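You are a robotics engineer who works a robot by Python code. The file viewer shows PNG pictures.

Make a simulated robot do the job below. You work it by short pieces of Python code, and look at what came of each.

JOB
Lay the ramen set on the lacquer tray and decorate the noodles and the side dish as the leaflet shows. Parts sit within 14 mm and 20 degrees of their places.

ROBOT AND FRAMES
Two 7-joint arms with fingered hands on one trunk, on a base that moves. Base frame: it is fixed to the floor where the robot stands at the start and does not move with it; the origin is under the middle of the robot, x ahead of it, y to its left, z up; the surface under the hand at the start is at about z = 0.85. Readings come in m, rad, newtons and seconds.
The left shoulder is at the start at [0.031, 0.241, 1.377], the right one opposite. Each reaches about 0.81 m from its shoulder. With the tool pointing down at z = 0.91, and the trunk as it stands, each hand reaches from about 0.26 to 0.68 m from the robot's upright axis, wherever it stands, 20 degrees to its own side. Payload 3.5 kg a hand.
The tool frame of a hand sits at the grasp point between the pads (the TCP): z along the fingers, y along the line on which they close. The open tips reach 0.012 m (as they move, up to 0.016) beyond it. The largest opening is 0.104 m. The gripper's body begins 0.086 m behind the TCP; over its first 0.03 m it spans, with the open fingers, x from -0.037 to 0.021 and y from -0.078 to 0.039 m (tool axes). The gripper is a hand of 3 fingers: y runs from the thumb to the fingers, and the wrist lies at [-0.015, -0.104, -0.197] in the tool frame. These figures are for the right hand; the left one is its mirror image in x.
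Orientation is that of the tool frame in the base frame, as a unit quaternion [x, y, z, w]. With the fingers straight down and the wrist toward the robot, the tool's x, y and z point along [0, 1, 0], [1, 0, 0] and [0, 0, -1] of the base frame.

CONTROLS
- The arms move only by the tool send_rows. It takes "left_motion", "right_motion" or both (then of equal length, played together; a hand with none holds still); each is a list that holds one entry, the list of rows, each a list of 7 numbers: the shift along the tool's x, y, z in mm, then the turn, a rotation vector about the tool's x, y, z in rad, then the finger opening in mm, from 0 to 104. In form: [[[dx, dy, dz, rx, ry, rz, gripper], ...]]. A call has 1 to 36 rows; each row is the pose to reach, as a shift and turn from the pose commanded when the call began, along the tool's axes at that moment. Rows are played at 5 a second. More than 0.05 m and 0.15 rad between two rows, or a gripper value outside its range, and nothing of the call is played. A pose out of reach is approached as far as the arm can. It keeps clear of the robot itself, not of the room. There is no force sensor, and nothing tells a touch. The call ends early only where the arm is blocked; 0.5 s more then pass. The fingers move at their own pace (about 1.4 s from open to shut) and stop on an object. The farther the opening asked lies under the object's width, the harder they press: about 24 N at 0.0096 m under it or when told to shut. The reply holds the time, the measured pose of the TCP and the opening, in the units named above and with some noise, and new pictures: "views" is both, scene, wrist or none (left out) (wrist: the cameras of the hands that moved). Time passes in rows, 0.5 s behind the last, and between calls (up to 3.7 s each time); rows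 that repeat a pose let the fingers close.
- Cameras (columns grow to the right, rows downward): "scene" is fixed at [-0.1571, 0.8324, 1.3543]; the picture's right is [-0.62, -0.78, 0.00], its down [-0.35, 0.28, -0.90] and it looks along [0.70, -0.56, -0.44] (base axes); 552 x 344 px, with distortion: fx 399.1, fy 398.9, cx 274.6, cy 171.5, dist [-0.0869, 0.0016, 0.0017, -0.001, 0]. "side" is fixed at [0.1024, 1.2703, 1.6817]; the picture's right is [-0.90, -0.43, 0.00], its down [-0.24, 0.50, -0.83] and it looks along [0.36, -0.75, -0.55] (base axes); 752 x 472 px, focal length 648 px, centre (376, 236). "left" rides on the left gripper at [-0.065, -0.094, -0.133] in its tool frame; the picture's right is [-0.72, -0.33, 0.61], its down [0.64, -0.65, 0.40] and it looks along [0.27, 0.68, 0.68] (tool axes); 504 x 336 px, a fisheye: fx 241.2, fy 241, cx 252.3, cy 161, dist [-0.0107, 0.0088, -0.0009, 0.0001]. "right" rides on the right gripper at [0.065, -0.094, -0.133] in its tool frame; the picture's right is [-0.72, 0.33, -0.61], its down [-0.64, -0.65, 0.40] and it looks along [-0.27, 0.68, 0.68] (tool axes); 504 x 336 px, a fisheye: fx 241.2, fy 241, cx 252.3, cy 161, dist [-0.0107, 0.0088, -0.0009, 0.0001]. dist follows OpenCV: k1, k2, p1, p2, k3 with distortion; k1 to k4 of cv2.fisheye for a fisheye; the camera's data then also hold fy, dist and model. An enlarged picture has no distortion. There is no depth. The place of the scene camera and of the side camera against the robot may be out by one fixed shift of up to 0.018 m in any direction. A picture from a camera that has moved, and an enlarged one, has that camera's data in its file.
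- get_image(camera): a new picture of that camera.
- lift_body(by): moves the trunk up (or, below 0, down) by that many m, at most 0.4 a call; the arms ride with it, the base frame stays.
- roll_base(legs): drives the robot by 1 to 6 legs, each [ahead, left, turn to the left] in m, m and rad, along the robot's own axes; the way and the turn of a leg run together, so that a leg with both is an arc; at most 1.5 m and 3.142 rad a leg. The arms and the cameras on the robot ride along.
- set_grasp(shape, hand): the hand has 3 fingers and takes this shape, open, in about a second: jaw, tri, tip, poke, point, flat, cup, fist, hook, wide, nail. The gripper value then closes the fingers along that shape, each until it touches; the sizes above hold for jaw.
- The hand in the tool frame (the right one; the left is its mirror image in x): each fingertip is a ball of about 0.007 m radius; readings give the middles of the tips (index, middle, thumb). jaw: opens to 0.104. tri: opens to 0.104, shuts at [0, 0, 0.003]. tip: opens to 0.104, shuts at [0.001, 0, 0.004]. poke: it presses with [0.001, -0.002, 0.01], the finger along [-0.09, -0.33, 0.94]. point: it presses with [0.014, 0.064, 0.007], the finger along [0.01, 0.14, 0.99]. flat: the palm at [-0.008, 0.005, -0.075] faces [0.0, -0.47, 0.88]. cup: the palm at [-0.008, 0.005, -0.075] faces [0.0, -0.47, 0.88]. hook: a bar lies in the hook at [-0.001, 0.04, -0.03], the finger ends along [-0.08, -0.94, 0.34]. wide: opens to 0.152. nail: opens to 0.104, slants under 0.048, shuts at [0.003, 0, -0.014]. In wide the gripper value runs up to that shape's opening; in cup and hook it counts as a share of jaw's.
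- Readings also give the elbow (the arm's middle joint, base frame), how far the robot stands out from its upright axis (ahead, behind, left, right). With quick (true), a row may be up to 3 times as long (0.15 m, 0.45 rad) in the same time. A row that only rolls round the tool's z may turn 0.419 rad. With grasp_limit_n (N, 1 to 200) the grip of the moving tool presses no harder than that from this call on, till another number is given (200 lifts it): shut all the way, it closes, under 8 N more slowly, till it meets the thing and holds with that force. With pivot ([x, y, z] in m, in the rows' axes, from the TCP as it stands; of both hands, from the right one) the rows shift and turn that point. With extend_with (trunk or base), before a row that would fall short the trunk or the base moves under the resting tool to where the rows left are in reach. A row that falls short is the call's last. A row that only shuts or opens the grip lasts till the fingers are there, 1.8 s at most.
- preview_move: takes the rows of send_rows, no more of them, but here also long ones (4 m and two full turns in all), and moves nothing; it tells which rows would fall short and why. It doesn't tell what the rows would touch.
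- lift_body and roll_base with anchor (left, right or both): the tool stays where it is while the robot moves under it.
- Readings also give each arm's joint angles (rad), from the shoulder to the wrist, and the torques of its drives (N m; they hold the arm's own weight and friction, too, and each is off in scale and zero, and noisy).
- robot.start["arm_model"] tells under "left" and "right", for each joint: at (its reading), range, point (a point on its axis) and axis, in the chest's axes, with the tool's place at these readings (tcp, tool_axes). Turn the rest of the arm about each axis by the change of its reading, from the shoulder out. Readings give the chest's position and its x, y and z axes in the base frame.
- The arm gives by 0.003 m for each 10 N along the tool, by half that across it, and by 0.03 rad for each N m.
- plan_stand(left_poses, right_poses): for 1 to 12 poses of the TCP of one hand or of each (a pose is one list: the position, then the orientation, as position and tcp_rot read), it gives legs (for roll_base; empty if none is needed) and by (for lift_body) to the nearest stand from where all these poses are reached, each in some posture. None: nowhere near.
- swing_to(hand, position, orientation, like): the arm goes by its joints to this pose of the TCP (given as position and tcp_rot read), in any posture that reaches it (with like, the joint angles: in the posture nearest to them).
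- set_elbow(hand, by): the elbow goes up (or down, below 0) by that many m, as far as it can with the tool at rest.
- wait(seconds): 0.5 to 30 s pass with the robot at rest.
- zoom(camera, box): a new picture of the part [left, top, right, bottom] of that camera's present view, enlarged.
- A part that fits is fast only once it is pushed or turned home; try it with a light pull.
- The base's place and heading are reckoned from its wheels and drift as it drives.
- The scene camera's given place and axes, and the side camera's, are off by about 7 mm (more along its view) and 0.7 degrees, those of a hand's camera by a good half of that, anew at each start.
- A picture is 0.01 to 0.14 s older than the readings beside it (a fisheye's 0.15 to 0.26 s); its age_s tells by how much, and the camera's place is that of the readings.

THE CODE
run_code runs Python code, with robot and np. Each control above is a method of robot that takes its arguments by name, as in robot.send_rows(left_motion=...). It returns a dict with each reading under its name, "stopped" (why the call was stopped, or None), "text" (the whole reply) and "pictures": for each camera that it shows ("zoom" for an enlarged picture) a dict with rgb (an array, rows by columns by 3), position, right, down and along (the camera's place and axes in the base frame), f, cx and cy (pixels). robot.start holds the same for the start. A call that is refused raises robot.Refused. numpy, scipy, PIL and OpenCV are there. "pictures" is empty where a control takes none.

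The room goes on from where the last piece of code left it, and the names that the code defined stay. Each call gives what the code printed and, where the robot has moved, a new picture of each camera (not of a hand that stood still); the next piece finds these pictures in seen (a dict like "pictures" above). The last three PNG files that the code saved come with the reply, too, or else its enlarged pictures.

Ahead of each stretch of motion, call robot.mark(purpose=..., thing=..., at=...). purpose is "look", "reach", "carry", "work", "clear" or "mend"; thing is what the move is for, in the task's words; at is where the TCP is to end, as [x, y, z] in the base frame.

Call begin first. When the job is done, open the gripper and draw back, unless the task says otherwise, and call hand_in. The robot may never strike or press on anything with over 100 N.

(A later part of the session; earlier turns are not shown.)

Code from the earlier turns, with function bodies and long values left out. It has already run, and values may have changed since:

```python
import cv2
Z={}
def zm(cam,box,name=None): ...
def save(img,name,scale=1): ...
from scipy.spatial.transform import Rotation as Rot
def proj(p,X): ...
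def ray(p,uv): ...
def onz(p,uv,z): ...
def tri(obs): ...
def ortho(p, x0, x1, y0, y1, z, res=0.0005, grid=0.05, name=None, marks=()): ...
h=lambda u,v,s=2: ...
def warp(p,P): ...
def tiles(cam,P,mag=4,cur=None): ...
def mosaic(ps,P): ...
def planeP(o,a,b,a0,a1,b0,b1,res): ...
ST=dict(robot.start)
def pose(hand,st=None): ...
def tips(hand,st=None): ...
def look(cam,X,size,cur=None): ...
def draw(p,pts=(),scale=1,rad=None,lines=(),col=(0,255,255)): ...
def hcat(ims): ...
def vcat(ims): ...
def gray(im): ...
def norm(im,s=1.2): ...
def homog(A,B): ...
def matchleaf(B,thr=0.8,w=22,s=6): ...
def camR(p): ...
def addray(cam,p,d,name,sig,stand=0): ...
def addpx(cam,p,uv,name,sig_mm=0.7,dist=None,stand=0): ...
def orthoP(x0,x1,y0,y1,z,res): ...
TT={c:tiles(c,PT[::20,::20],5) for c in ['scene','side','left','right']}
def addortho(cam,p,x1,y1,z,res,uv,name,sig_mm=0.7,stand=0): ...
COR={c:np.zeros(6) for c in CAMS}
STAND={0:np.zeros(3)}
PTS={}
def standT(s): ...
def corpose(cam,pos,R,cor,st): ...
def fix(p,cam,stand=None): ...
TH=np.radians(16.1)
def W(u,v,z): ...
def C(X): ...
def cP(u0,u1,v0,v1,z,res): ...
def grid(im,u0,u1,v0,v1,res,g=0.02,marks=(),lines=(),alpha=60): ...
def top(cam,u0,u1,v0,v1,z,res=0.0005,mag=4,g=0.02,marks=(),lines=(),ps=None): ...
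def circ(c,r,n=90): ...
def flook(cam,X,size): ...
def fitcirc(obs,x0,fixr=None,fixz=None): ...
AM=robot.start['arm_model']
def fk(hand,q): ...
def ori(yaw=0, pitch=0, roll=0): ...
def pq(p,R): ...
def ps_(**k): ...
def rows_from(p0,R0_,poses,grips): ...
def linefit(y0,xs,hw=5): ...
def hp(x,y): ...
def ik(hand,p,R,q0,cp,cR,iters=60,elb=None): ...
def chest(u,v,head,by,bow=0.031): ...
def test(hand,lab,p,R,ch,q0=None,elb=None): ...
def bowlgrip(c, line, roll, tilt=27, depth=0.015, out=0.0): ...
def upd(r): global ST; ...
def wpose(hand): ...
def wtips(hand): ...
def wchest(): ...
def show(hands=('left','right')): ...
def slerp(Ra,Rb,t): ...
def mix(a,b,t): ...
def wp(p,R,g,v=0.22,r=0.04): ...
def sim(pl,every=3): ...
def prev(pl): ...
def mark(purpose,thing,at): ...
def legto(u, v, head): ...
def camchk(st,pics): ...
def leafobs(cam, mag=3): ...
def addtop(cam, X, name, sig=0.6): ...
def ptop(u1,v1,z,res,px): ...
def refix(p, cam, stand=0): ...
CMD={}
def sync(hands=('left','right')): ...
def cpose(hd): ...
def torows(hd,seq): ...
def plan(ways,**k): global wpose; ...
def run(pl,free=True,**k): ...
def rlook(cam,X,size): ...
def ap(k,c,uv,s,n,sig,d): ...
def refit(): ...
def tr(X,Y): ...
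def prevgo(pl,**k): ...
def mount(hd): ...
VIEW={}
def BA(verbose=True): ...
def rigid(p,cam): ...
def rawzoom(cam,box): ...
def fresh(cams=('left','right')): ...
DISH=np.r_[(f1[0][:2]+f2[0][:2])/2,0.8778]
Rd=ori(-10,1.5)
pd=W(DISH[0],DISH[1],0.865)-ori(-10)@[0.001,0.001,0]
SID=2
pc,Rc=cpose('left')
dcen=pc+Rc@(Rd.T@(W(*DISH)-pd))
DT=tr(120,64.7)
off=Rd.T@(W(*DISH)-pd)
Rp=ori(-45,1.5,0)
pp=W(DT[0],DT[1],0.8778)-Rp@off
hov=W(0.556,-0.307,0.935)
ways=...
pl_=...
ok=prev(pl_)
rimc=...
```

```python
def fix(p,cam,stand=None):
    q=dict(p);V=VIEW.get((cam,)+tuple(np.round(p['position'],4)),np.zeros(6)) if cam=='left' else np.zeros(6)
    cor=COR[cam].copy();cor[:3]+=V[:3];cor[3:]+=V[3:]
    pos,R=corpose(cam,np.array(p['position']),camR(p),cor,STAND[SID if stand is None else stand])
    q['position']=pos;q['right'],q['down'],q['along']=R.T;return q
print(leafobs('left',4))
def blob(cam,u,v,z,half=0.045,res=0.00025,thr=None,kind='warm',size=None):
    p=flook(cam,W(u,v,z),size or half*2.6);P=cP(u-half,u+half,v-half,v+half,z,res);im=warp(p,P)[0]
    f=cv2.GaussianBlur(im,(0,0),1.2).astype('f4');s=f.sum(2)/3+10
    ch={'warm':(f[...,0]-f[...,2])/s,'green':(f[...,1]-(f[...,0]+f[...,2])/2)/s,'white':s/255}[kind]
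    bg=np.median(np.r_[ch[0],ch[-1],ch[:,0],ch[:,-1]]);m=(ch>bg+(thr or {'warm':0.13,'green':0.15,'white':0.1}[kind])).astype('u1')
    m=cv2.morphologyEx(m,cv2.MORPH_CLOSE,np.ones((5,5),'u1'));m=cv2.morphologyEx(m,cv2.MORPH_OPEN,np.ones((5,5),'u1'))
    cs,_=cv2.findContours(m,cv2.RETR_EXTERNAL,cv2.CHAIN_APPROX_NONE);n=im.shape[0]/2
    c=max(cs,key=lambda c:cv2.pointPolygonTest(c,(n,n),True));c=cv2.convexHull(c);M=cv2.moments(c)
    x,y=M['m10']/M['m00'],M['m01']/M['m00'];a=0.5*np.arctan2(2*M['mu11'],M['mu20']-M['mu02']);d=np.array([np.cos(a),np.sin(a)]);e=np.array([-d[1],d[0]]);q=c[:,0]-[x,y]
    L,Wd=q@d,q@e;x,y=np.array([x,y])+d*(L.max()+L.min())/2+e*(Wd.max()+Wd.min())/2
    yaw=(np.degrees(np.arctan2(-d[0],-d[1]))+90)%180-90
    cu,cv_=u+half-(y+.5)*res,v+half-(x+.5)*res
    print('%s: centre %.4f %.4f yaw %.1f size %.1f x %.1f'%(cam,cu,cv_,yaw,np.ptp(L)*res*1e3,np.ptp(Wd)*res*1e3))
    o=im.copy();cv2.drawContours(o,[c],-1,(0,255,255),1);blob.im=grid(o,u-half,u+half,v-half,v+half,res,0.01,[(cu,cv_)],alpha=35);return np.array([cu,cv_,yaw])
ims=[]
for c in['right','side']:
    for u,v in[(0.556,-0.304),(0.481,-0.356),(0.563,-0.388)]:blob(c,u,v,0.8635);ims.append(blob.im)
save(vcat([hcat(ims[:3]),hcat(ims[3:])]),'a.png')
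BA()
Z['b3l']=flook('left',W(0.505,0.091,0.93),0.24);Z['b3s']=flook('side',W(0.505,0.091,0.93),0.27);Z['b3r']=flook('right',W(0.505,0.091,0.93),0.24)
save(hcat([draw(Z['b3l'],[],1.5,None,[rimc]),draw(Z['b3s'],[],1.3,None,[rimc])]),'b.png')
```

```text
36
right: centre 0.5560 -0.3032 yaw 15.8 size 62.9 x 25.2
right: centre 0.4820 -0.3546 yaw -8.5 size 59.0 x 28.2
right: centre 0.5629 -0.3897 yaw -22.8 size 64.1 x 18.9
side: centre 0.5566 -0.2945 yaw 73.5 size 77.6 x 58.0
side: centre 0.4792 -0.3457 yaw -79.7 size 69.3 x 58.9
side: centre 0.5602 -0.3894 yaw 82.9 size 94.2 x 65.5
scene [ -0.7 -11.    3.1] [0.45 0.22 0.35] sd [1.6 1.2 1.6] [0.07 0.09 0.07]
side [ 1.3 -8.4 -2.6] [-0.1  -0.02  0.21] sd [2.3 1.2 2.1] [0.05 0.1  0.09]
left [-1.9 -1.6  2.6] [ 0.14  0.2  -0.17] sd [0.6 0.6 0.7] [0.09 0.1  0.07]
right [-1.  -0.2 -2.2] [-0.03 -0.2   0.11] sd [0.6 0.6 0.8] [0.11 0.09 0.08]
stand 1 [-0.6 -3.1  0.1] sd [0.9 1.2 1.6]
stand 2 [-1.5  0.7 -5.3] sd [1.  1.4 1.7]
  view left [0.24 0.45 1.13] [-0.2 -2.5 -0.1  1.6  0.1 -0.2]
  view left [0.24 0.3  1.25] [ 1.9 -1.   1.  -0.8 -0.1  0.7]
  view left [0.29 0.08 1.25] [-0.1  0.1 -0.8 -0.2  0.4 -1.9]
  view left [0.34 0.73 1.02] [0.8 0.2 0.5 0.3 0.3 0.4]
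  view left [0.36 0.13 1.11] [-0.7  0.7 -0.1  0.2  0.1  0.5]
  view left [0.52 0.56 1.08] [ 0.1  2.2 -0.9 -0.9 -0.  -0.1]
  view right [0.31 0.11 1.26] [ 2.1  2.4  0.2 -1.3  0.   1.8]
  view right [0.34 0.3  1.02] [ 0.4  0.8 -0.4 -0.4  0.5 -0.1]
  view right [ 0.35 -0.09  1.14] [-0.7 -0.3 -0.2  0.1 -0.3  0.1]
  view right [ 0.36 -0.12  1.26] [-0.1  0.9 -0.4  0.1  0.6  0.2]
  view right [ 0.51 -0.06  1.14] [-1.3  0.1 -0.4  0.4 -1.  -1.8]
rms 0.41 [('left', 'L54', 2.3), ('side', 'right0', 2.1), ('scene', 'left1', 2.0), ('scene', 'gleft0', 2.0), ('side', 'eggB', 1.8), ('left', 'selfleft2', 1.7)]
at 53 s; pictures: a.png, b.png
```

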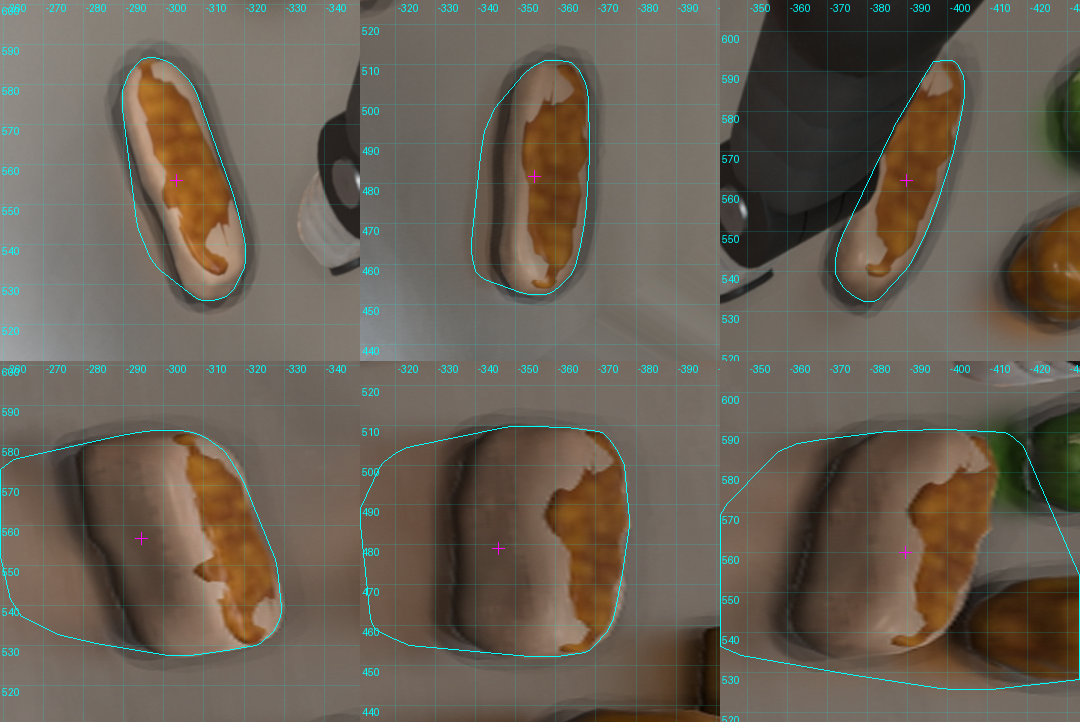

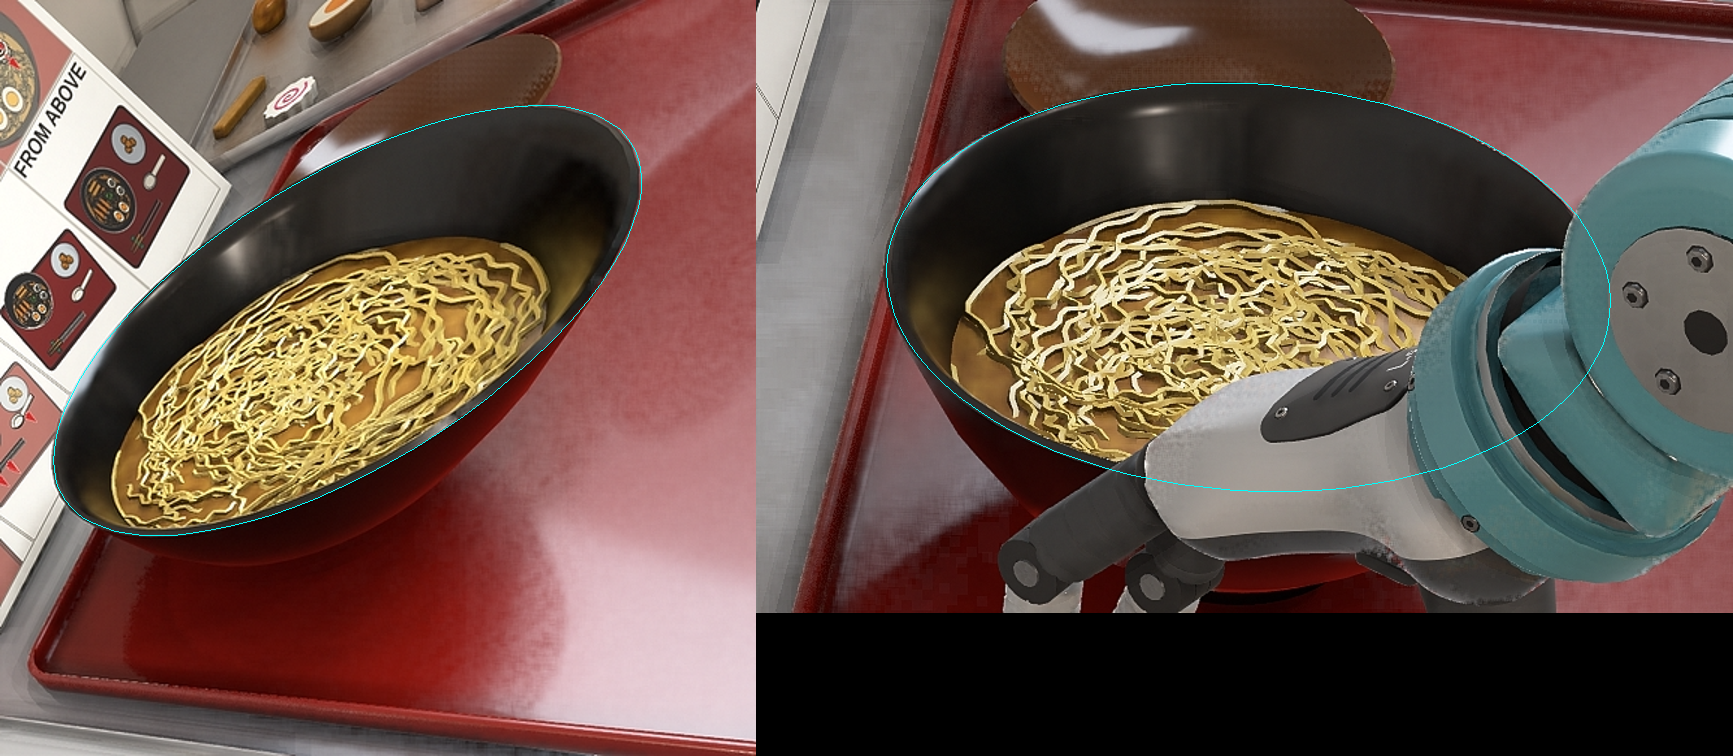

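```python
BC=np.array([0.505,0.091]);FLOOR=0.854;BED=0.9115
def bw(X,Y): return BC+np.array([Y,-X])*1e-3
def tcpfor(u,v,z,R,off): return W(u,v,z)-R@np.array([off[0],off[1],0])
def pick(hd,thing,p,R,g0,g1,lim,v=0.1):
    mark('reach',thing,p)
    pl_=plan({hd:[wp(p+[0,0,0.018],R,g0,v=v,r=0.01),wp(p,R,g0,v=0.05)]},acc=0.35);pl_[hd]+=[(p,R,float(g1))]
    r=run(pl_,free=False,grasp_limit_n=lim);print('   tips',np.round(np.array(ST[hd+'_fingertips'])*1e3,1).tolist());return not r['stopped']
def carry(hd,thing,ws,at,acc=0.45):
    pl_=plan({hd:ws},acc=acc)
    if not prev(pl_):sim(pl_);return False
    mark('carry',thing,at);r=run(pl_);return not r['stopped']
CO_=(-0.00125,0.0)
R1=ori(18);p1=tcpfor(0.5562,-0.305,0.868,R1,CO_)
if pick('right','chicken strip',p1,R1,76,45,8) and 0.05<ST['right_width']<0.066:
    T=bw(-56,1.5);R2=ori(2);p2=tcpfor(*T,0.868+BED-FLOOR,R2,CO_);g=45
    carry('right','chicken strip',[wp(p1+[0,0,0.03],R1,g,v=0.1,r=0.015),wp(W(0.545,-0.22,0.98),R1,g,r=0.07),wp(p2+W(0,-0.01,0.055),R2,g,r=0.03),wp(p2+[0,0,0.02],R2,g,v=0.08)],p2)
show(['right']);fresh(['right'])
pc,Rc=cpose('right')
save(hcat([draw(flook('right',pc,0.13),wtips('right'),1.6,0.007),draw(flook('left',pc,0.13),wtips('right'),1.6,0.007)]),'a.png')
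save(draw(flook('side',pc,0.16),wtips('right'),1.4,0.007),'b.png')
```

```text
right 7 rows; off mm [ 0.6 -0.3 -1.3] deg [ 0.   0.3 -0.4] w 0.0503 elb [ 0.206 -0.398  0.958]
   tips [[6.2, 30.9, 4.2], [-11.1, 33.8, 4.5], [0.6, -32.4, 2.9]]
15 rows: every row is in reach
right 15 rows; off mm [-2.6 -0.2  1.2] deg [ 0.   0.3 -0.3] w 0.049 elb [ 0.424 -0.152  1.117]
t 59.5 stopped None base [0.0028, 0.027, 0.488] chest [0.065 0.034 1.176] bow 8.7
  right [0.5039 0.1481 0.9467] yaw 2.3 z [-0.001  0.004 -1.   ] jaw w 0.049 elbow [ 0.424 -0.152  1.117] q [ 1.52  0.14 -1.45  1.72  0.74 -1.75  1.62]
    tips [[6.0, 30.3, 4.2], [-11.7, 34.3, 4.1], [0.6, -32.4, 2.9]] tq [12.22, -0.96, 5.38, 0.46, -0.66, 0.14, 0.24]
at 59 s; pictures: scene, right, left, side, a.png, b.png
```

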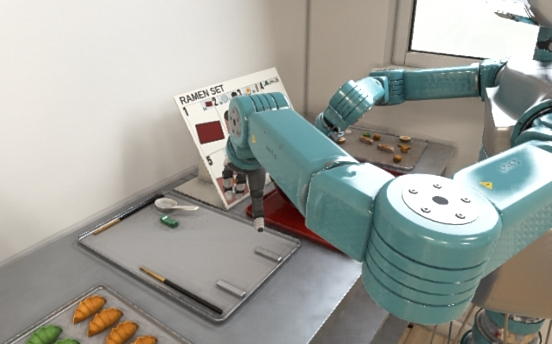

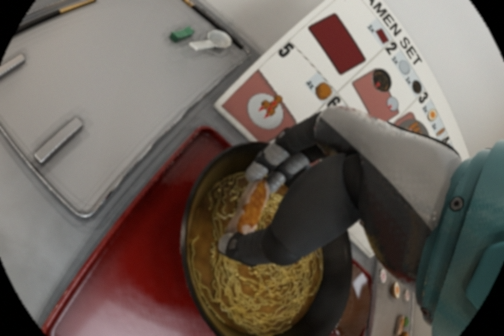

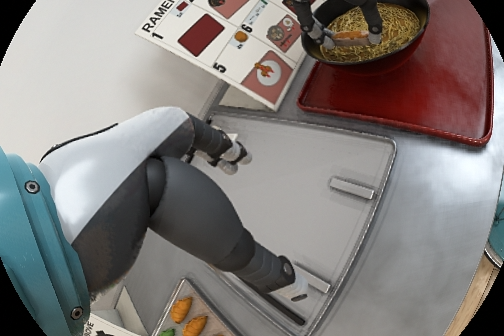

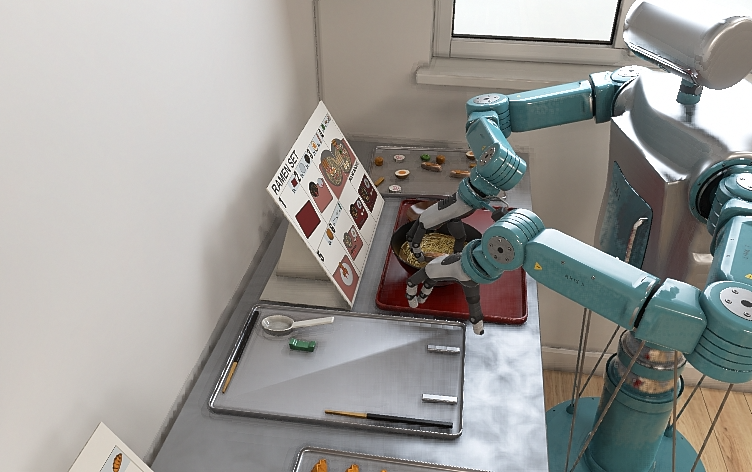

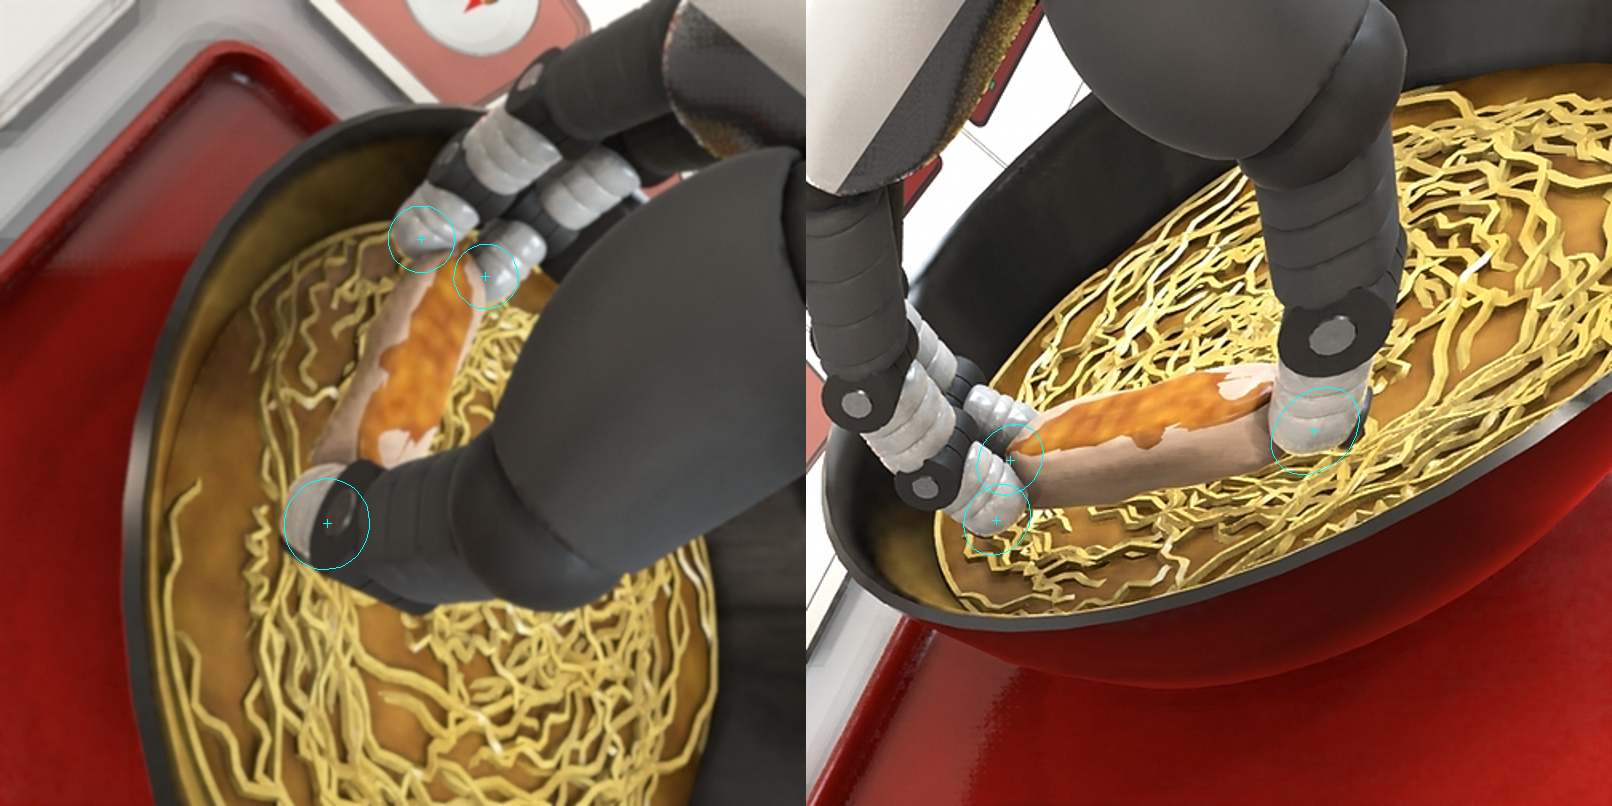

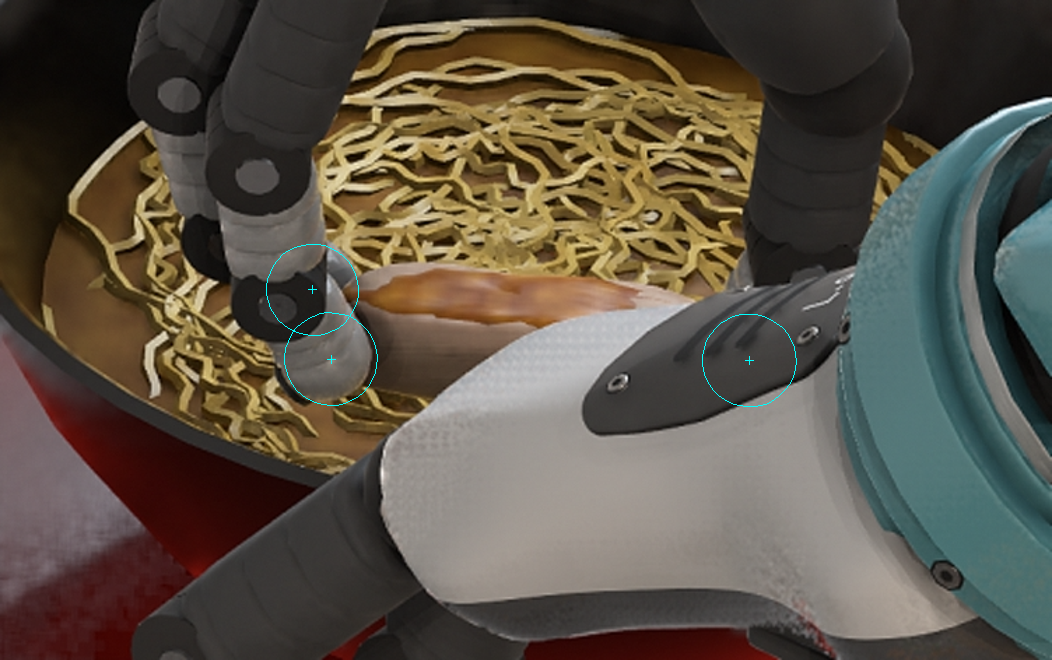

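```python
def both(u,v,z,half=0.05,res=0.0002,cams=('right','left'),marks=(),lines=(),g=0.01):
    o=[]
    for c in cams:
        p=flook(c,W(u,v,z),half*2.9);o.append(grid(warp(p,cP(u-half,u+half,v-half,v+half,z,res))[0],u-half,u+half,v-half,v+half,res,g,marks,lines,alpha=45))
    return hcat(o)
save(vcat([both(0.505,0.145,0.950,cams=('right','left','side')),both(0.505,0.145,0.942,cams=('right','left','side'))]),'a.png')
print(np.round(C(wtips('right')),4))
pl_=plan({'right':[wp(p2+[0,0,0.06],R2,66,r=0.03),wp(W(0.49,-0.2,0.98),ori(-2),76,r=0.07),wp(W(0.481,-0.357,0.92),ori(-2),76)]});sim(pl_)
```

```text
[[0.5339 0.1553 0.9425]
 [0.5386 0.1378 0.9425]
 [0.4715 0.1474 0.9438]]
right 2 [0.504 0.092 0.985] g68 err 0.000 0.00 q [ 1.56  0.3  -1.37  1.92  0.82 -1.84  1.62] elb [ 0.43 -0.2   1.13] wr [0.4  0.07 1.18]
right 5 [ 0.498 -0.033  0.983] g71 err 0.000 0.00 q [ 1.51  0.72 -1.32  2.26  0.86 -1.81  1.57] elb [ 0.4  -0.32  1.13] wr [ 0.39 -0.05  1.18]
right 8 [ 0.492 -0.158  0.98 ] g75 err 0.000 0.00 q [ 1.45  1.21 -1.25  2.43  0.92 -1.58  1.39] elb [ 0.31 -0.44  1.15] wr [ 0.39 -0.17  1.18]
right 11 [ 0.486 -0.278  0.95 ] g76 err 0.000 0.00 q [ 1.32  1.68 -1.3   2.4   0.92 -1.12  1.14] elb [ 0.19 -0.49  1.18] wr [ 0.38 -0.29  1.15]
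right 14 [ 0.481 -0.357  0.92 ] g76 err 0.000 0.00 q [ 1.25  1.86 -1.41  2.25  0.95 -0.8   0.94] elb [ 0.14 -0.5   1.2 ] wr [ 0.38 -0.37  1.12]
at 59 s; pictures: a.png
```

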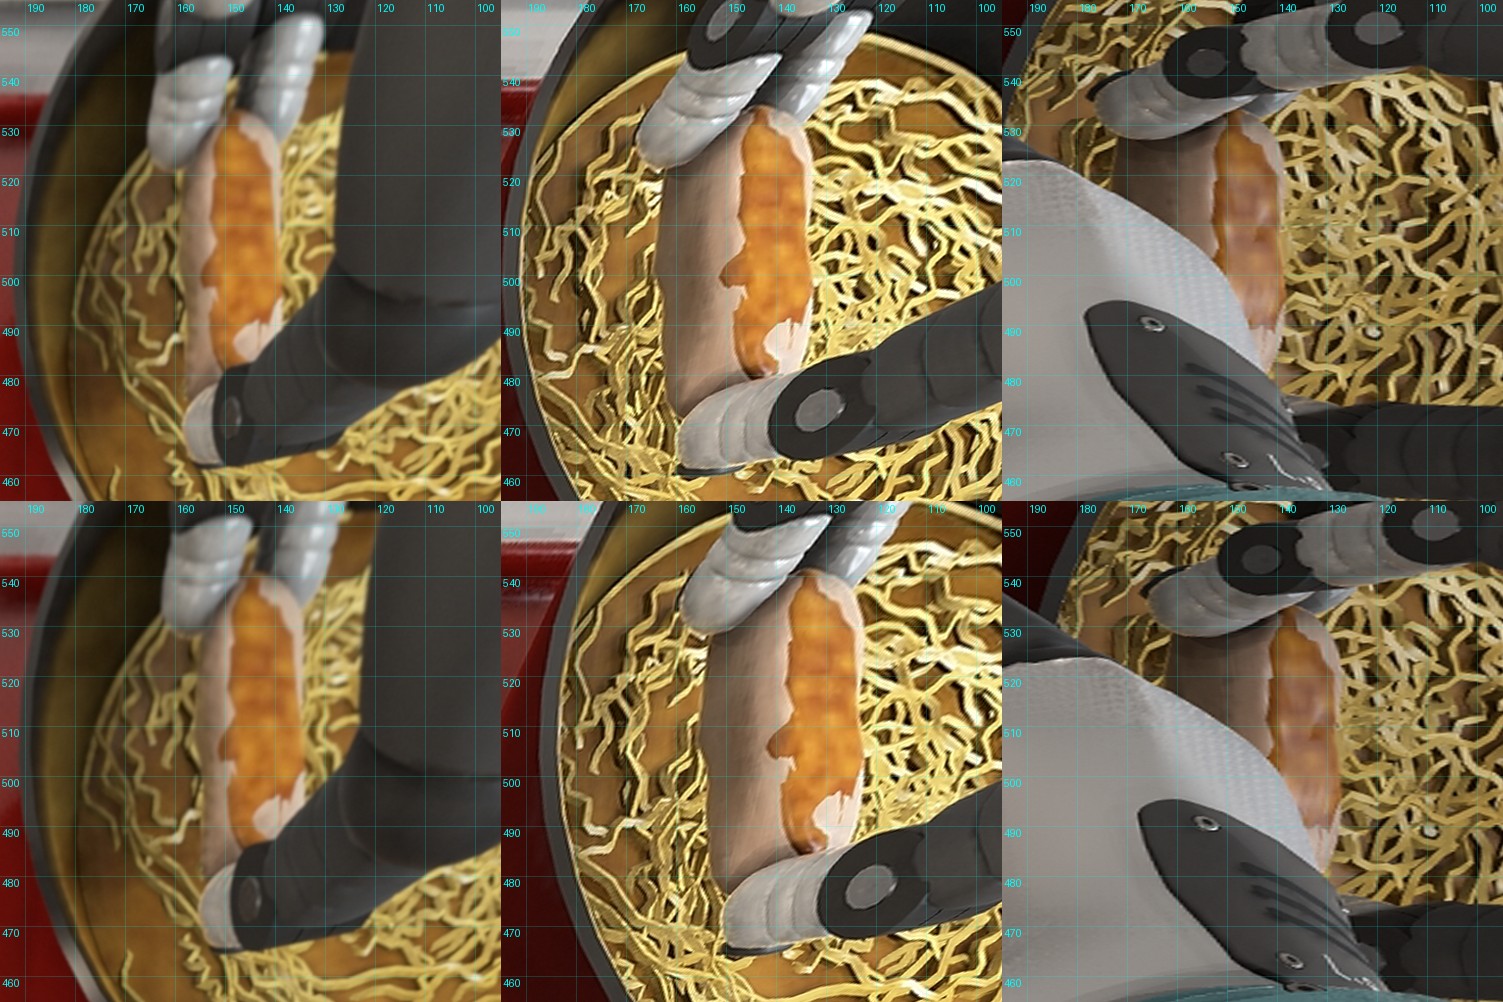

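```python
def chest2(u,v,head,z=1.177):
    Rz=Rot.from_euler('z',TH+np.radians(head)).as_matrix();return W(u,v,z)+Rz@[0.0545,0,0],Rz@Rot.from_euler('y',np.radians(8.7)).as_matrix()
q0=ST['right_joint angles']
L_=[('C2',.481,-.357,.868,-2),('C3',.563,-.388,.868,-18),('C3 put',*bw(-13,4),.925,2),('eggB',.454,-.471,.868,-45),('eggB put',*bw(-18,-52),.925,-70),('eggA',.635,-.328,.868,-20),('eggA put',*bw(19,-52),.925,-42),
('menA',.69,-.285,.866,-16),('menB',.437,-.414,.866,-2),('menB put',*bw(0,63),.923,90),('narA',.644,-.256,.866,-20),('narB',.657,-.43,.866,-62),('nar put',*bw(56,18),.923,50),('kar far',.706,-.39,.87,-10),('kar near',.418,-.29,.87,-30),('kar put',.535,-.114,.88,60)]
for st in[(0.012,0.07,25)]:
    ch=chest2(*st);print(st,np.round(C(ch[0]+ch[1]@[0.02,-0.2405,0]),3))
    for n,u,v,z,a in L_:
        q,ep,er,P=ik('right',W(u,v,z),ori(a),q0,*ch,iters=150,elb=1.13)
        print('%-9s err %.3f %.2f'%(n,ep,er),np.round(q,2),'elb',np.round(C(P[3]),2),'wr',np.round(C(P[5]),2),'ext %.3f'%np.linalg.norm(P[5]-P[1]))
```

```text
(0.012, 0.07, 25) [ 0.181 -0.117  1.174]
C2        err 0.000 0.00 [ 1.89  2.36 -2.01  2.11  1.06 -0.75  0.41] elb [ 0.11 -0.41  1.13] wr [ 0.38 -0.37  1.07] ext 0.337
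C3        err 0.000 0.00 [ 1.97  2.08 -2.06  1.87  0.91 -0.85  0.8 ] elb [ 0.19 -0.42  1.13] wr [ 0.46 -0.37  1.07] ext 0.392
C3 put    err 0.000 0.00 [ 1.54  0.76 -1.56  2.24  0.77 -1.75  1.83] elb [ 0.47 -0.19  1.13] wr [0.41 0.09 1.12] ext 0.306
eggB      err 0.000 0.00 [ 1.89  2.39 -1.97  1.99  0.76 -1.    1.11] elb [ 0.1  -0.4   1.13] wr [ 0.37 -0.41  1.07] ext 0.364
eggB put  err 0.022 0.08 [ 1.76  0.36 -1.78  1.77  1.55 -2.01  3.  ] elb [ 0.48 -0.06  1.18] wr [0.43 0.21 1.12] ext 0.412
eggA      err 0.000 0.00 [ 2.27  1.81 -2.35  1.76  0.84 -0.95  1.04] elb [ 0.28 -0.4   1.13] wr [ 0.53 -0.31  1.07] ext 0.413
eggA put  err 0.000 0.00 [ 1.75  0.53 -1.79  2.21  1.28 -2.01  2.83] elb [ 0.48 -0.12  1.18] wr [0.37 0.13 1.12] ext 0.313
menA      err 0.000 0.00 [ 0.72  1.52 -0.89  1.59  0.92 -0.86  1.09] elb [ 0.34 -0.37  1.15] wr [ 0.59 -0.27  1.06] ext 0.447
menB      err 0.000 0.00 [ 1.87  2.51 -1.96  2.    1.32 -0.71  0.02] elb [ 0.06 -0.39  1.13] wr [ 0.33 -0.43  1.06] ext 0.361
menB put  err 0.000 0.00 [ 1.46  1.   -1.39  1.74  1.72 -0.97 -0.51] elb [ 0.45 -0.26  1.13] wr [ 0.58 -0.01  1.12] ext 0.419
narA      err 0.000 0.00 [ 1.71  1.6  -1.93  1.85  0.78 -0.98  1.39] elb [ 0.33 -0.38  1.16] wr [ 0.54 -0.23  1.06] ext 0.394
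narB      err 0.000 0.00 [ 1.13  1.56 -1.36  1.37  0.94 -1.13  1.6 ] elb [ 0.33 -0.38  1.16] wr [ 0.59 -0.34  1.06] ext 0.485
nar put   err 0.000 0.00 [ 1.26  1.27 -1.26  2.27  1.01 -1.01  0.65] elb [ 0.4  -0.33  1.13] wr [ 0.47 -0.05  1.12] ext 0.298
kar far   err 0.000 0.00 [ 1.03  1.55 -1.25  1.21  1.44 -0.6   0.41] elb [ 0.34 -0.38  1.16] wr [ 0.6  -0.39  1.07] ext 0.510
kar near  err 0.012 0.02 [ 1.87  2.38 -2.16  2.51  0.48 -1.17  1.36] elb [ 0.1  -0.4   1.13] wr [ 0.33 -0.26  1.06] ext 0.235
kar put   err 0.000 0.00 [ 2.4   1.77 -2.5   2.08  1.52 -0.78 -0.3 ] elb [ 0.29 -0.4   1.13] wr [ 0.5  -0.21  1.08] ext 0.343
at 59 s; pictures: none, as the robot has not moved
```

```python
e1=mosaic([fix(p,'left',0) for p in TT['left']],cP(0.605,0.665,-0.3585,-0.2985,0.8706,0.00012))
e2=mosaic([fix(p,'right',0) for p in TT['right']],cP(0.605,0.665,-0.3585,-0.2985,0.8706,0.00012))
e3=mosaic([fix(p,'left',0) for p in TT['left']],cP(0.424,0.484,-0.501,-0.441,0.8706,0.00012))
save(vcat([hcat([e1,e2,e3]),hcat([((e.astype(int)+e[::-1,::-1])//2).astype('u1') for e in(e1,e2,e3)])]),'a.png')
L_=[('C2',.481,-.357,.868,-2),('C3',.563,-.388,.868,-18),('C3 put',*bw(-13,4),.925,2),('eggB',.454,-.471,.868,-65),('eggB put',*bw(-18,-52),.925,90),('eggA',.635,-.328,.868,-3),('eggA put',*bw(19,-49),.925,-25),
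('menA',.69,-.285,.866,-16),('menB',.437,-.414,.866,-2),('menB put',*bw(0,63),.923,90),('narA',.644,-.256,.866,-20),('narB',.657,-.43,.866,-62),('nar put',*bw(56,18),.923,50),('kar far',.706,-.39,.87,-10),('kar near',.418,-.29,.87,0),('kar put',.535,-.114,.88,60)]
lo,hi=np.array(AM['right']['range']).T
def chest3(u,v,head,z):
    bow=np.interp(z,[1.177,1.377],[8.7,1.8]);fw=np.interp(z,[1.177,1.377],[0.0545,0.0135])
    Rz=Rot.from_euler('z',TH+np.radians(head)).as_matrix();return W(u,v,z)+Rz@[fw,0,0],Rz@Rot.from_euler('y',np.radians(bow)).as_matrix()
qn=[0.6,0.5,-0.4,1.8,0.6,-1.4,0.3]
for st in[(0.012,0.10,15,1.177),(0.012,0.07,22,1.25),(-0.02,0.08,22,1.22)]:
    ch=chest3(*st);print(st,np.round(C(ch[0]+ch[1]@[0.02,-0.2405,0]),3))
    for n,u,v,z,a in L_:
        q,ep,er,P=ik('right',W(u,v,z),ori(a),qn,*ch,iters=100,elb=st[3]-0.11)
        print('%-9s err %.3f %.2f'%(n,ep,er),np.round(q,2),'elb',np.round(C(P[3]),2),'ext %.3f'%np.linalg.norm(P[5]-P[1]),'m %.2f'%np.minimum(q-lo,hi-q).min())
```

```text
(0.012, 0.1, 15, 1.177) [ 0.146 -0.113  1.174]
C2        err 0.000 0.00 [-0.8   0.94  0.91  2.01  1.04 -0.97  0.26] elb [ 0.1  -0.39  1.07] ext 0.361 m 0.35
C3        err 0.000 0.00 [-0.42  1.14  0.58  1.73  0.87 -1.04  0.59] elb [ 0.18 -0.39  1.07] ext 0.419 m 0.74
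C3 put    err 0.000 0.00 [ 1.28  0.59 -1.27  2.14  0.61 -1.82  1.52] elb [ 0.42 -0.19  1.07] ext 0.330 m 0.18
eggB      err 0.000 0.00 [-0.73  0.99  0.87  1.9   0.59 -1.42  1.31] elb [ 0.12 -0.39  1.07] ext 0.384 m 0.42
eggB put  err 0.000 0.00 [ 1.16  0.82 -1.07  2.07  1.4  -1.17 -0.2 ] elb [ 0.39 -0.26  1.07] ext 0.347 m 0.45
eggA      err 0.000 0.00 [ 0.21  1.2  -0.02  1.53  1.   -0.99  0.34] elb [ 0.25 -0.38  1.07] ext 0.458 m 0.98
eggA put  err 0.000 0.00 [ 1.6   0.52 -1.64  2.24  0.95 -2.01  2.33] elb [ 0.44 -0.16  1.14] ext 0.305 m 0.00
menA      err 0.000 0.00 [ 0.76  1.11 -0.57  1.41  0.78 -1.09  0.73] elb [ 0.31 -0.34  1.07] ext 0.480 m 0.92
menB      err 0.000 0.00 [-0.89  0.81  1.06  1.92  1.22 -0.95 -0.03] elb [ 0.06 -0.38  1.07] ext 0.380 m 0.26
menB put  err 0.000 0.00 [ 1.21  0.69 -0.97  1.57  1.54 -1.27 -0.61] elb [ 0.41 -0.22  1.07] ext 0.452 m 0.74
narA      err 0.000 0.00 [ 0.57  1.17 -0.47  1.69  0.68 -1.21  0.99] elb [ 0.29 -0.36  1.07] ext 0.428 m 0.80
narB      err 0.000 0.00 [ 0.75  1.1  -0.44  1.16  0.54 -1.35  1.22] elb [ 0.31 -0.34  1.07] ext 0.517 m 0.65
nar put   err 0.000 0.00 [ 1.01  0.99 -0.91  2.13  1.04 -1.19  0.39] elb [ 0.35 -0.31  1.07] ext 0.331 m 0.38
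kar far   err 0.000 0.00 [ 0.81  1.06 -0.35  0.96  0.99 -0.98  0.08] elb [ 0.33 -0.33  1.07] ext 0.541 m 0.92
kar near  err 0.000 0.00 [-0.94  0.78  0.93  2.35  0.89 -1.01  0.42] elb [ 0.04 -0.38  1.07] ext 0.276 m 0.16
kar put   err 0.000 0.00 [ 0.34  1.21 -0.26  1.94  1.46 -1.04 -0.41] elb [ 0.27 -0.37  1.07] ext 0.376 m 0.58
(0.012, 0.07, 22, 1.25) [ 0.157 -0.131  1.248]
C2        err 0.000 0.00 [-0.95  0.86  0.76  1.96  0.85 -0.74  0.42] elb [ 0.11 -0.41  1.14] ext 0.371 m 0.20
C3        err 0.000 0.00 [-0.67  1.09  0.55  1.7   0.73 -0.83  0.79] elb [ 0.19 -0.41  1.14] ext 0.426 m 0.48
C3 put    err 0.000 0.00 [ 1.24  0.65 -1.5   2.04  0.53 -1.65  1.71] elb [ 0.43 -0.19  1.14] ext 0.352 m 0.36
eggB      err 0.000 0.00 [-0.9   0.91  0.75  1.86  0.47 -1.25  1.53] elb [ 0.13 -0.41  1.14] ext 0.392 m 0.25
eggB put  err 0.000 0.00 [ 1.1   0.9  -1.29  2.    1.28 -0.91 -0.17] elb [ 0.41 -0.27  1.14] ext 0.362 m 0.51
eggA      err 0.000 0.00 [-0.14  1.22  0.03  1.5   0.92 -0.74  0.53] elb [ 0.27 -0.39  1.14] ext 0.464 m 1.01
eggA put  err 0.000 0.00 [ 0.26 -0.08 -0.48  2.14 -0.69 -2.01  0.91] elb [ 0.21 -0.07  0.96] ext 0.331 m 0.00
menA      err 0.000 0.00 [ 0.55  1.18 -0.66  1.36  0.73 -0.87  0.95] elb [ 0.33 -0.36  1.14] ext 0.487 m 1.13
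menB      err 0.000 0.00 [-1.02  0.71  0.9   1.88  1.1  -0.69  0.05] elb [ 0.06 -0.4   1.14] ext 0.389 m 0.13
menB put  err 0.000 0.00 [ 1.14  0.8  -1.18  1.52  1.58 -0.99 -0.65] elb [ 0.42 -0.24  1.14] ext 0.460 m 0.99
narA      err 0.000 0.00 [ 0.33  1.22 -0.52  1.64  0.58 -1.03  1.23] elb [ 0.31 -0.37  1.14] ext 0.438 m 0.87
narB      err 0.000 0.00 [ 0.5   1.19 -0.54  1.13  0.63 -1.17  1.45] elb [ 0.33 -0.36  1.14] ext 0.521 m 0.84
nar put   err 0.000 0.00 [ 0.9   1.07 -1.1   2.08  0.84 -0.97  0.54] elb [ 0.37 -0.32  1.14] ext 0.344 m 0.43
kar far   err 0.000 0.00 [ 0.55  1.17 -0.51  0.94  1.15 -0.7   0.23] elb [ 0.33 -0.35  1.14] ext 0.543 m 0.91
kar near  err 0.000 0.00 [-1.05  0.7   0.7   2.28  0.58 -0.8   0.61] elb [ 0.06 -0.4   1.14] ext 0.296 m 0.10
kar put   err 0.000 0.00 [ 0.06  1.23 -0.28  1.88  1.38 -0.77 -0.38] elb [ 0.28 -0.38  1.14] ext 0.388 m 0.63
(-0.02, 0.08, 22, 1.22) [ 0.131 -0.118  1.217]
C2        err 0.000 0.00 [-0.88  0.9   0.84  1.91  0.96 -0.83  0.33] elb [ 0.1  -0.4   1.11] ext 0.382 m 0.28
C3        err 0.000 0.00 [-0.55  1.12  0.57  1.63  0.83 -0.9   0.66] elb [ 0.18 -0.4   1.11] ext 0.441 m 0.60
C3 put    err 0.000 0.00 [ 1.22  0.7  -1.34  2.03  0.56 -1.67  1.57] elb [ 0.4  -0.19  1.11] ext 0.355 m 0.34
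eggB      err 0.000 0.00 [-0.82  0.96  0.82  1.81  0.54 -1.31  1.43] elb [ 0.12 -0.4   1.11] ext 0.404 m 0.33
eggB put  err 0.000 0.00 [ 1.08  0.91 -1.12  1.96  1.38 -1.02 -0.28] elb [ 0.38 -0.26  1.11] ext 0.371 m 0.55
eggA      err 0.000 0.00 [ 0.05  1.21  0.01  1.4   1.   -0.83  0.38] elb [ 0.26 -0.37  1.11] ext 0.480 m 1.11
eggA put  err 0.000 0.00 [ 0.28 -0.4  -0.21  2.14 -0.93 -1.8   0.53] elb [0.15 0.02 0.95] ext 0.329 m 0.00
menA      err 0.000 0.00 [ 0.67  1.14 -0.61  1.25  0.79 -0.93  0.78] elb [ 0.32 -0.33  1.11] ext 0.504 m 1.08
menB      err 0.000 0.00 [-0.96  0.77  0.98  1.84  1.17 -0.8   0.01] elb [ 0.06 -0.39  1.11] ext 0.398 m 0.19
menB put  err 0.000 0.00 [ 1.15  0.78 -1.03  1.44  1.59 -1.14 -0.72] elb [ 0.4  -0.22  1.11] ext 0.474 m 0.87
narA      err 0.000 0.00 [ 0.43  1.2  -0.46  1.56  0.66 -1.07  1.07] elb [ 0.29 -0.35  1.11] ext 0.453 m 0.94
narB      err 0.000 0.00 [ 0.67  1.13 -0.5   0.98  0.59 -1.2   1.29] elb [ 0.32 -0.33  1.11] ext 0.539 m 0.81
nar put   err 0.000 0.00 [ 0.89  1.07 -0.93  2.03  0.98 -1.04  0.39] elb [ 0.34 -0.31  1.11] ext 0.356 m 0.49
kar far   err 0.000 0.00 [ 0.77  1.07 -0.42  0.74  1.09 -0.82  0.02] elb [ 0.33 -0.32  1.11] ext 0.561 m 0.71
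kar near  err 0.000 0.00 [-0.99  0.75  0.82  2.26  0.74 -0.89  0.53] elb [ 0.05 -0.39  1.11] ext 0.301 m 0.16
kar put   err 0.000 0.00 [ 0.16  1.22 -0.21  1.82  1.46 -0.9  -0.46] elb [ 0.27 -0.37  1.11] ext 0.402 m 0.69
at 59 s; pictures: a.png
```

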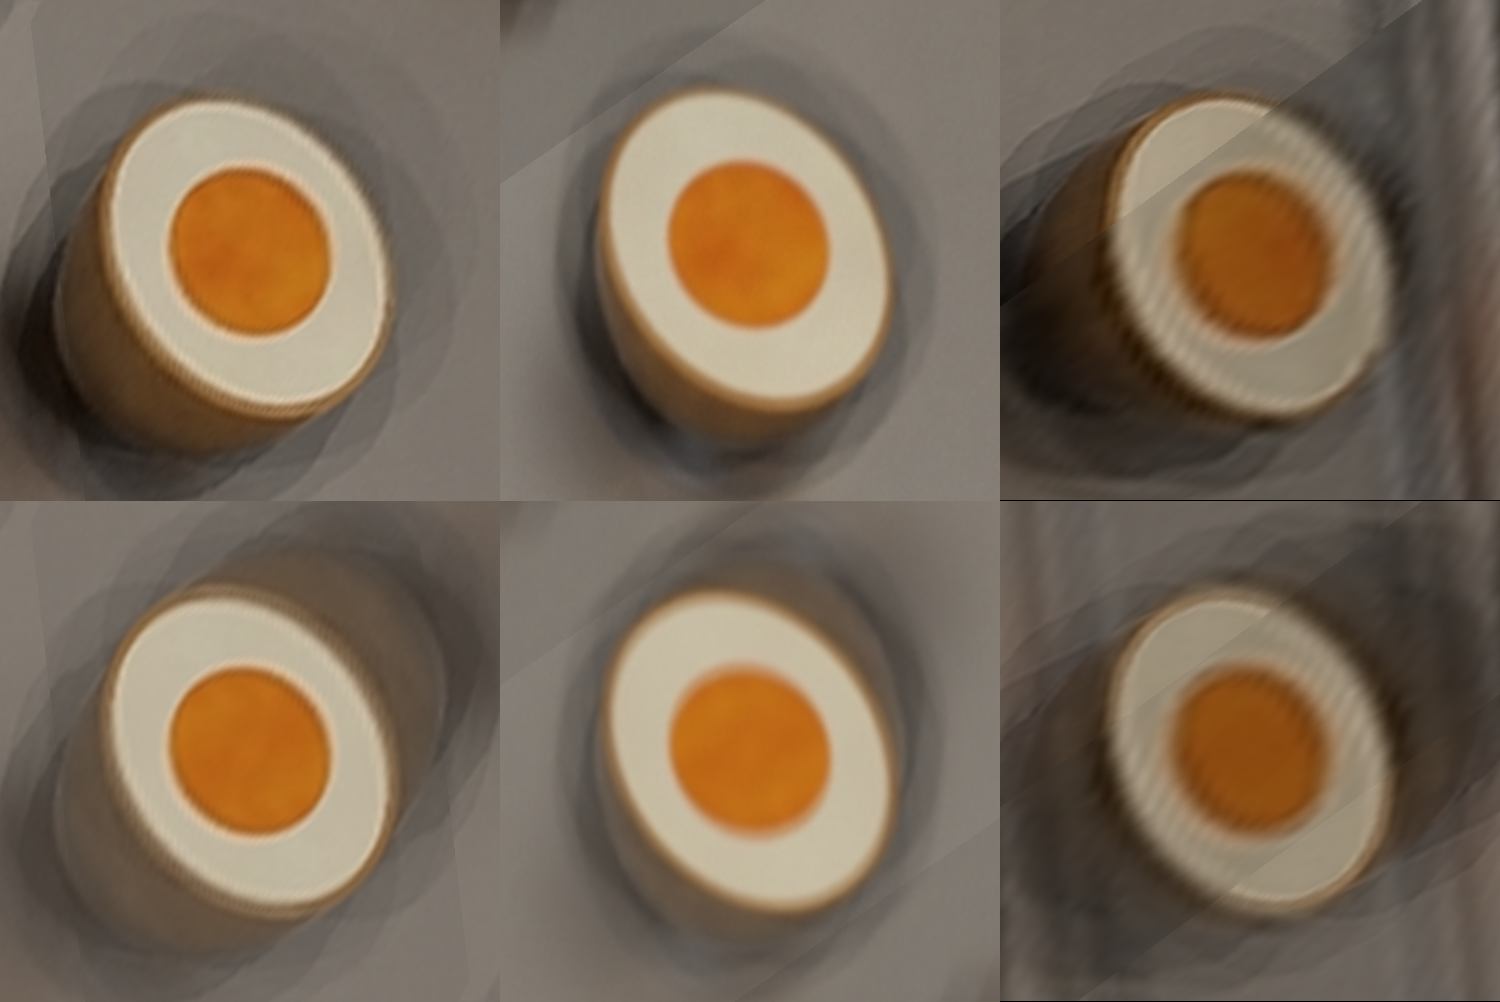

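```python
def put(hd,thing,p,R,g,g2,up=0.055,v=0.04,then=None,check=False):
    mark('carry',thing,p)
    pl_=plan({hd:[wp(p,R,g,v=v)]},acc=0.2);pl_[hd]+=[(p,R,float(g2))]
    r=run(pl_,free=False);print('   tips',np.round(np.array(ST[hd+'_fingertips'])*1e3,1).tolist());return not r['stopped']
p2=tcpfor(*bw(-56,2),0.868+BED-FLOOR,R2,CO_)
if put('right','chicken strip',p2,R2,45,66):
    fresh(['right']);pc,Rc=cpose('right')
    save(hcat([draw(flook('right',pc,0.13),wtips('right'),1.6,0.007),draw(flook('left',pc,0.13),wtips('right'),1.6,0.007)]),'a.png')
    save(both(0.505,0.145,0.930,cams=('right','left','side')),'b.png')
```

```text
right 5 rows; off mm [-0.6  0.7 -0. ] deg [-0.1  0.2 -0.3] w 0.0672 elb [ 0.424 -0.15   1.112]
   tips [[6.0, 38.9, 4.1], [-11.0, 42.1, 3.4], [0.2, -41.4, 2.6]]
at 62 s; pictures: scene, right, side, a.png, b.png
```

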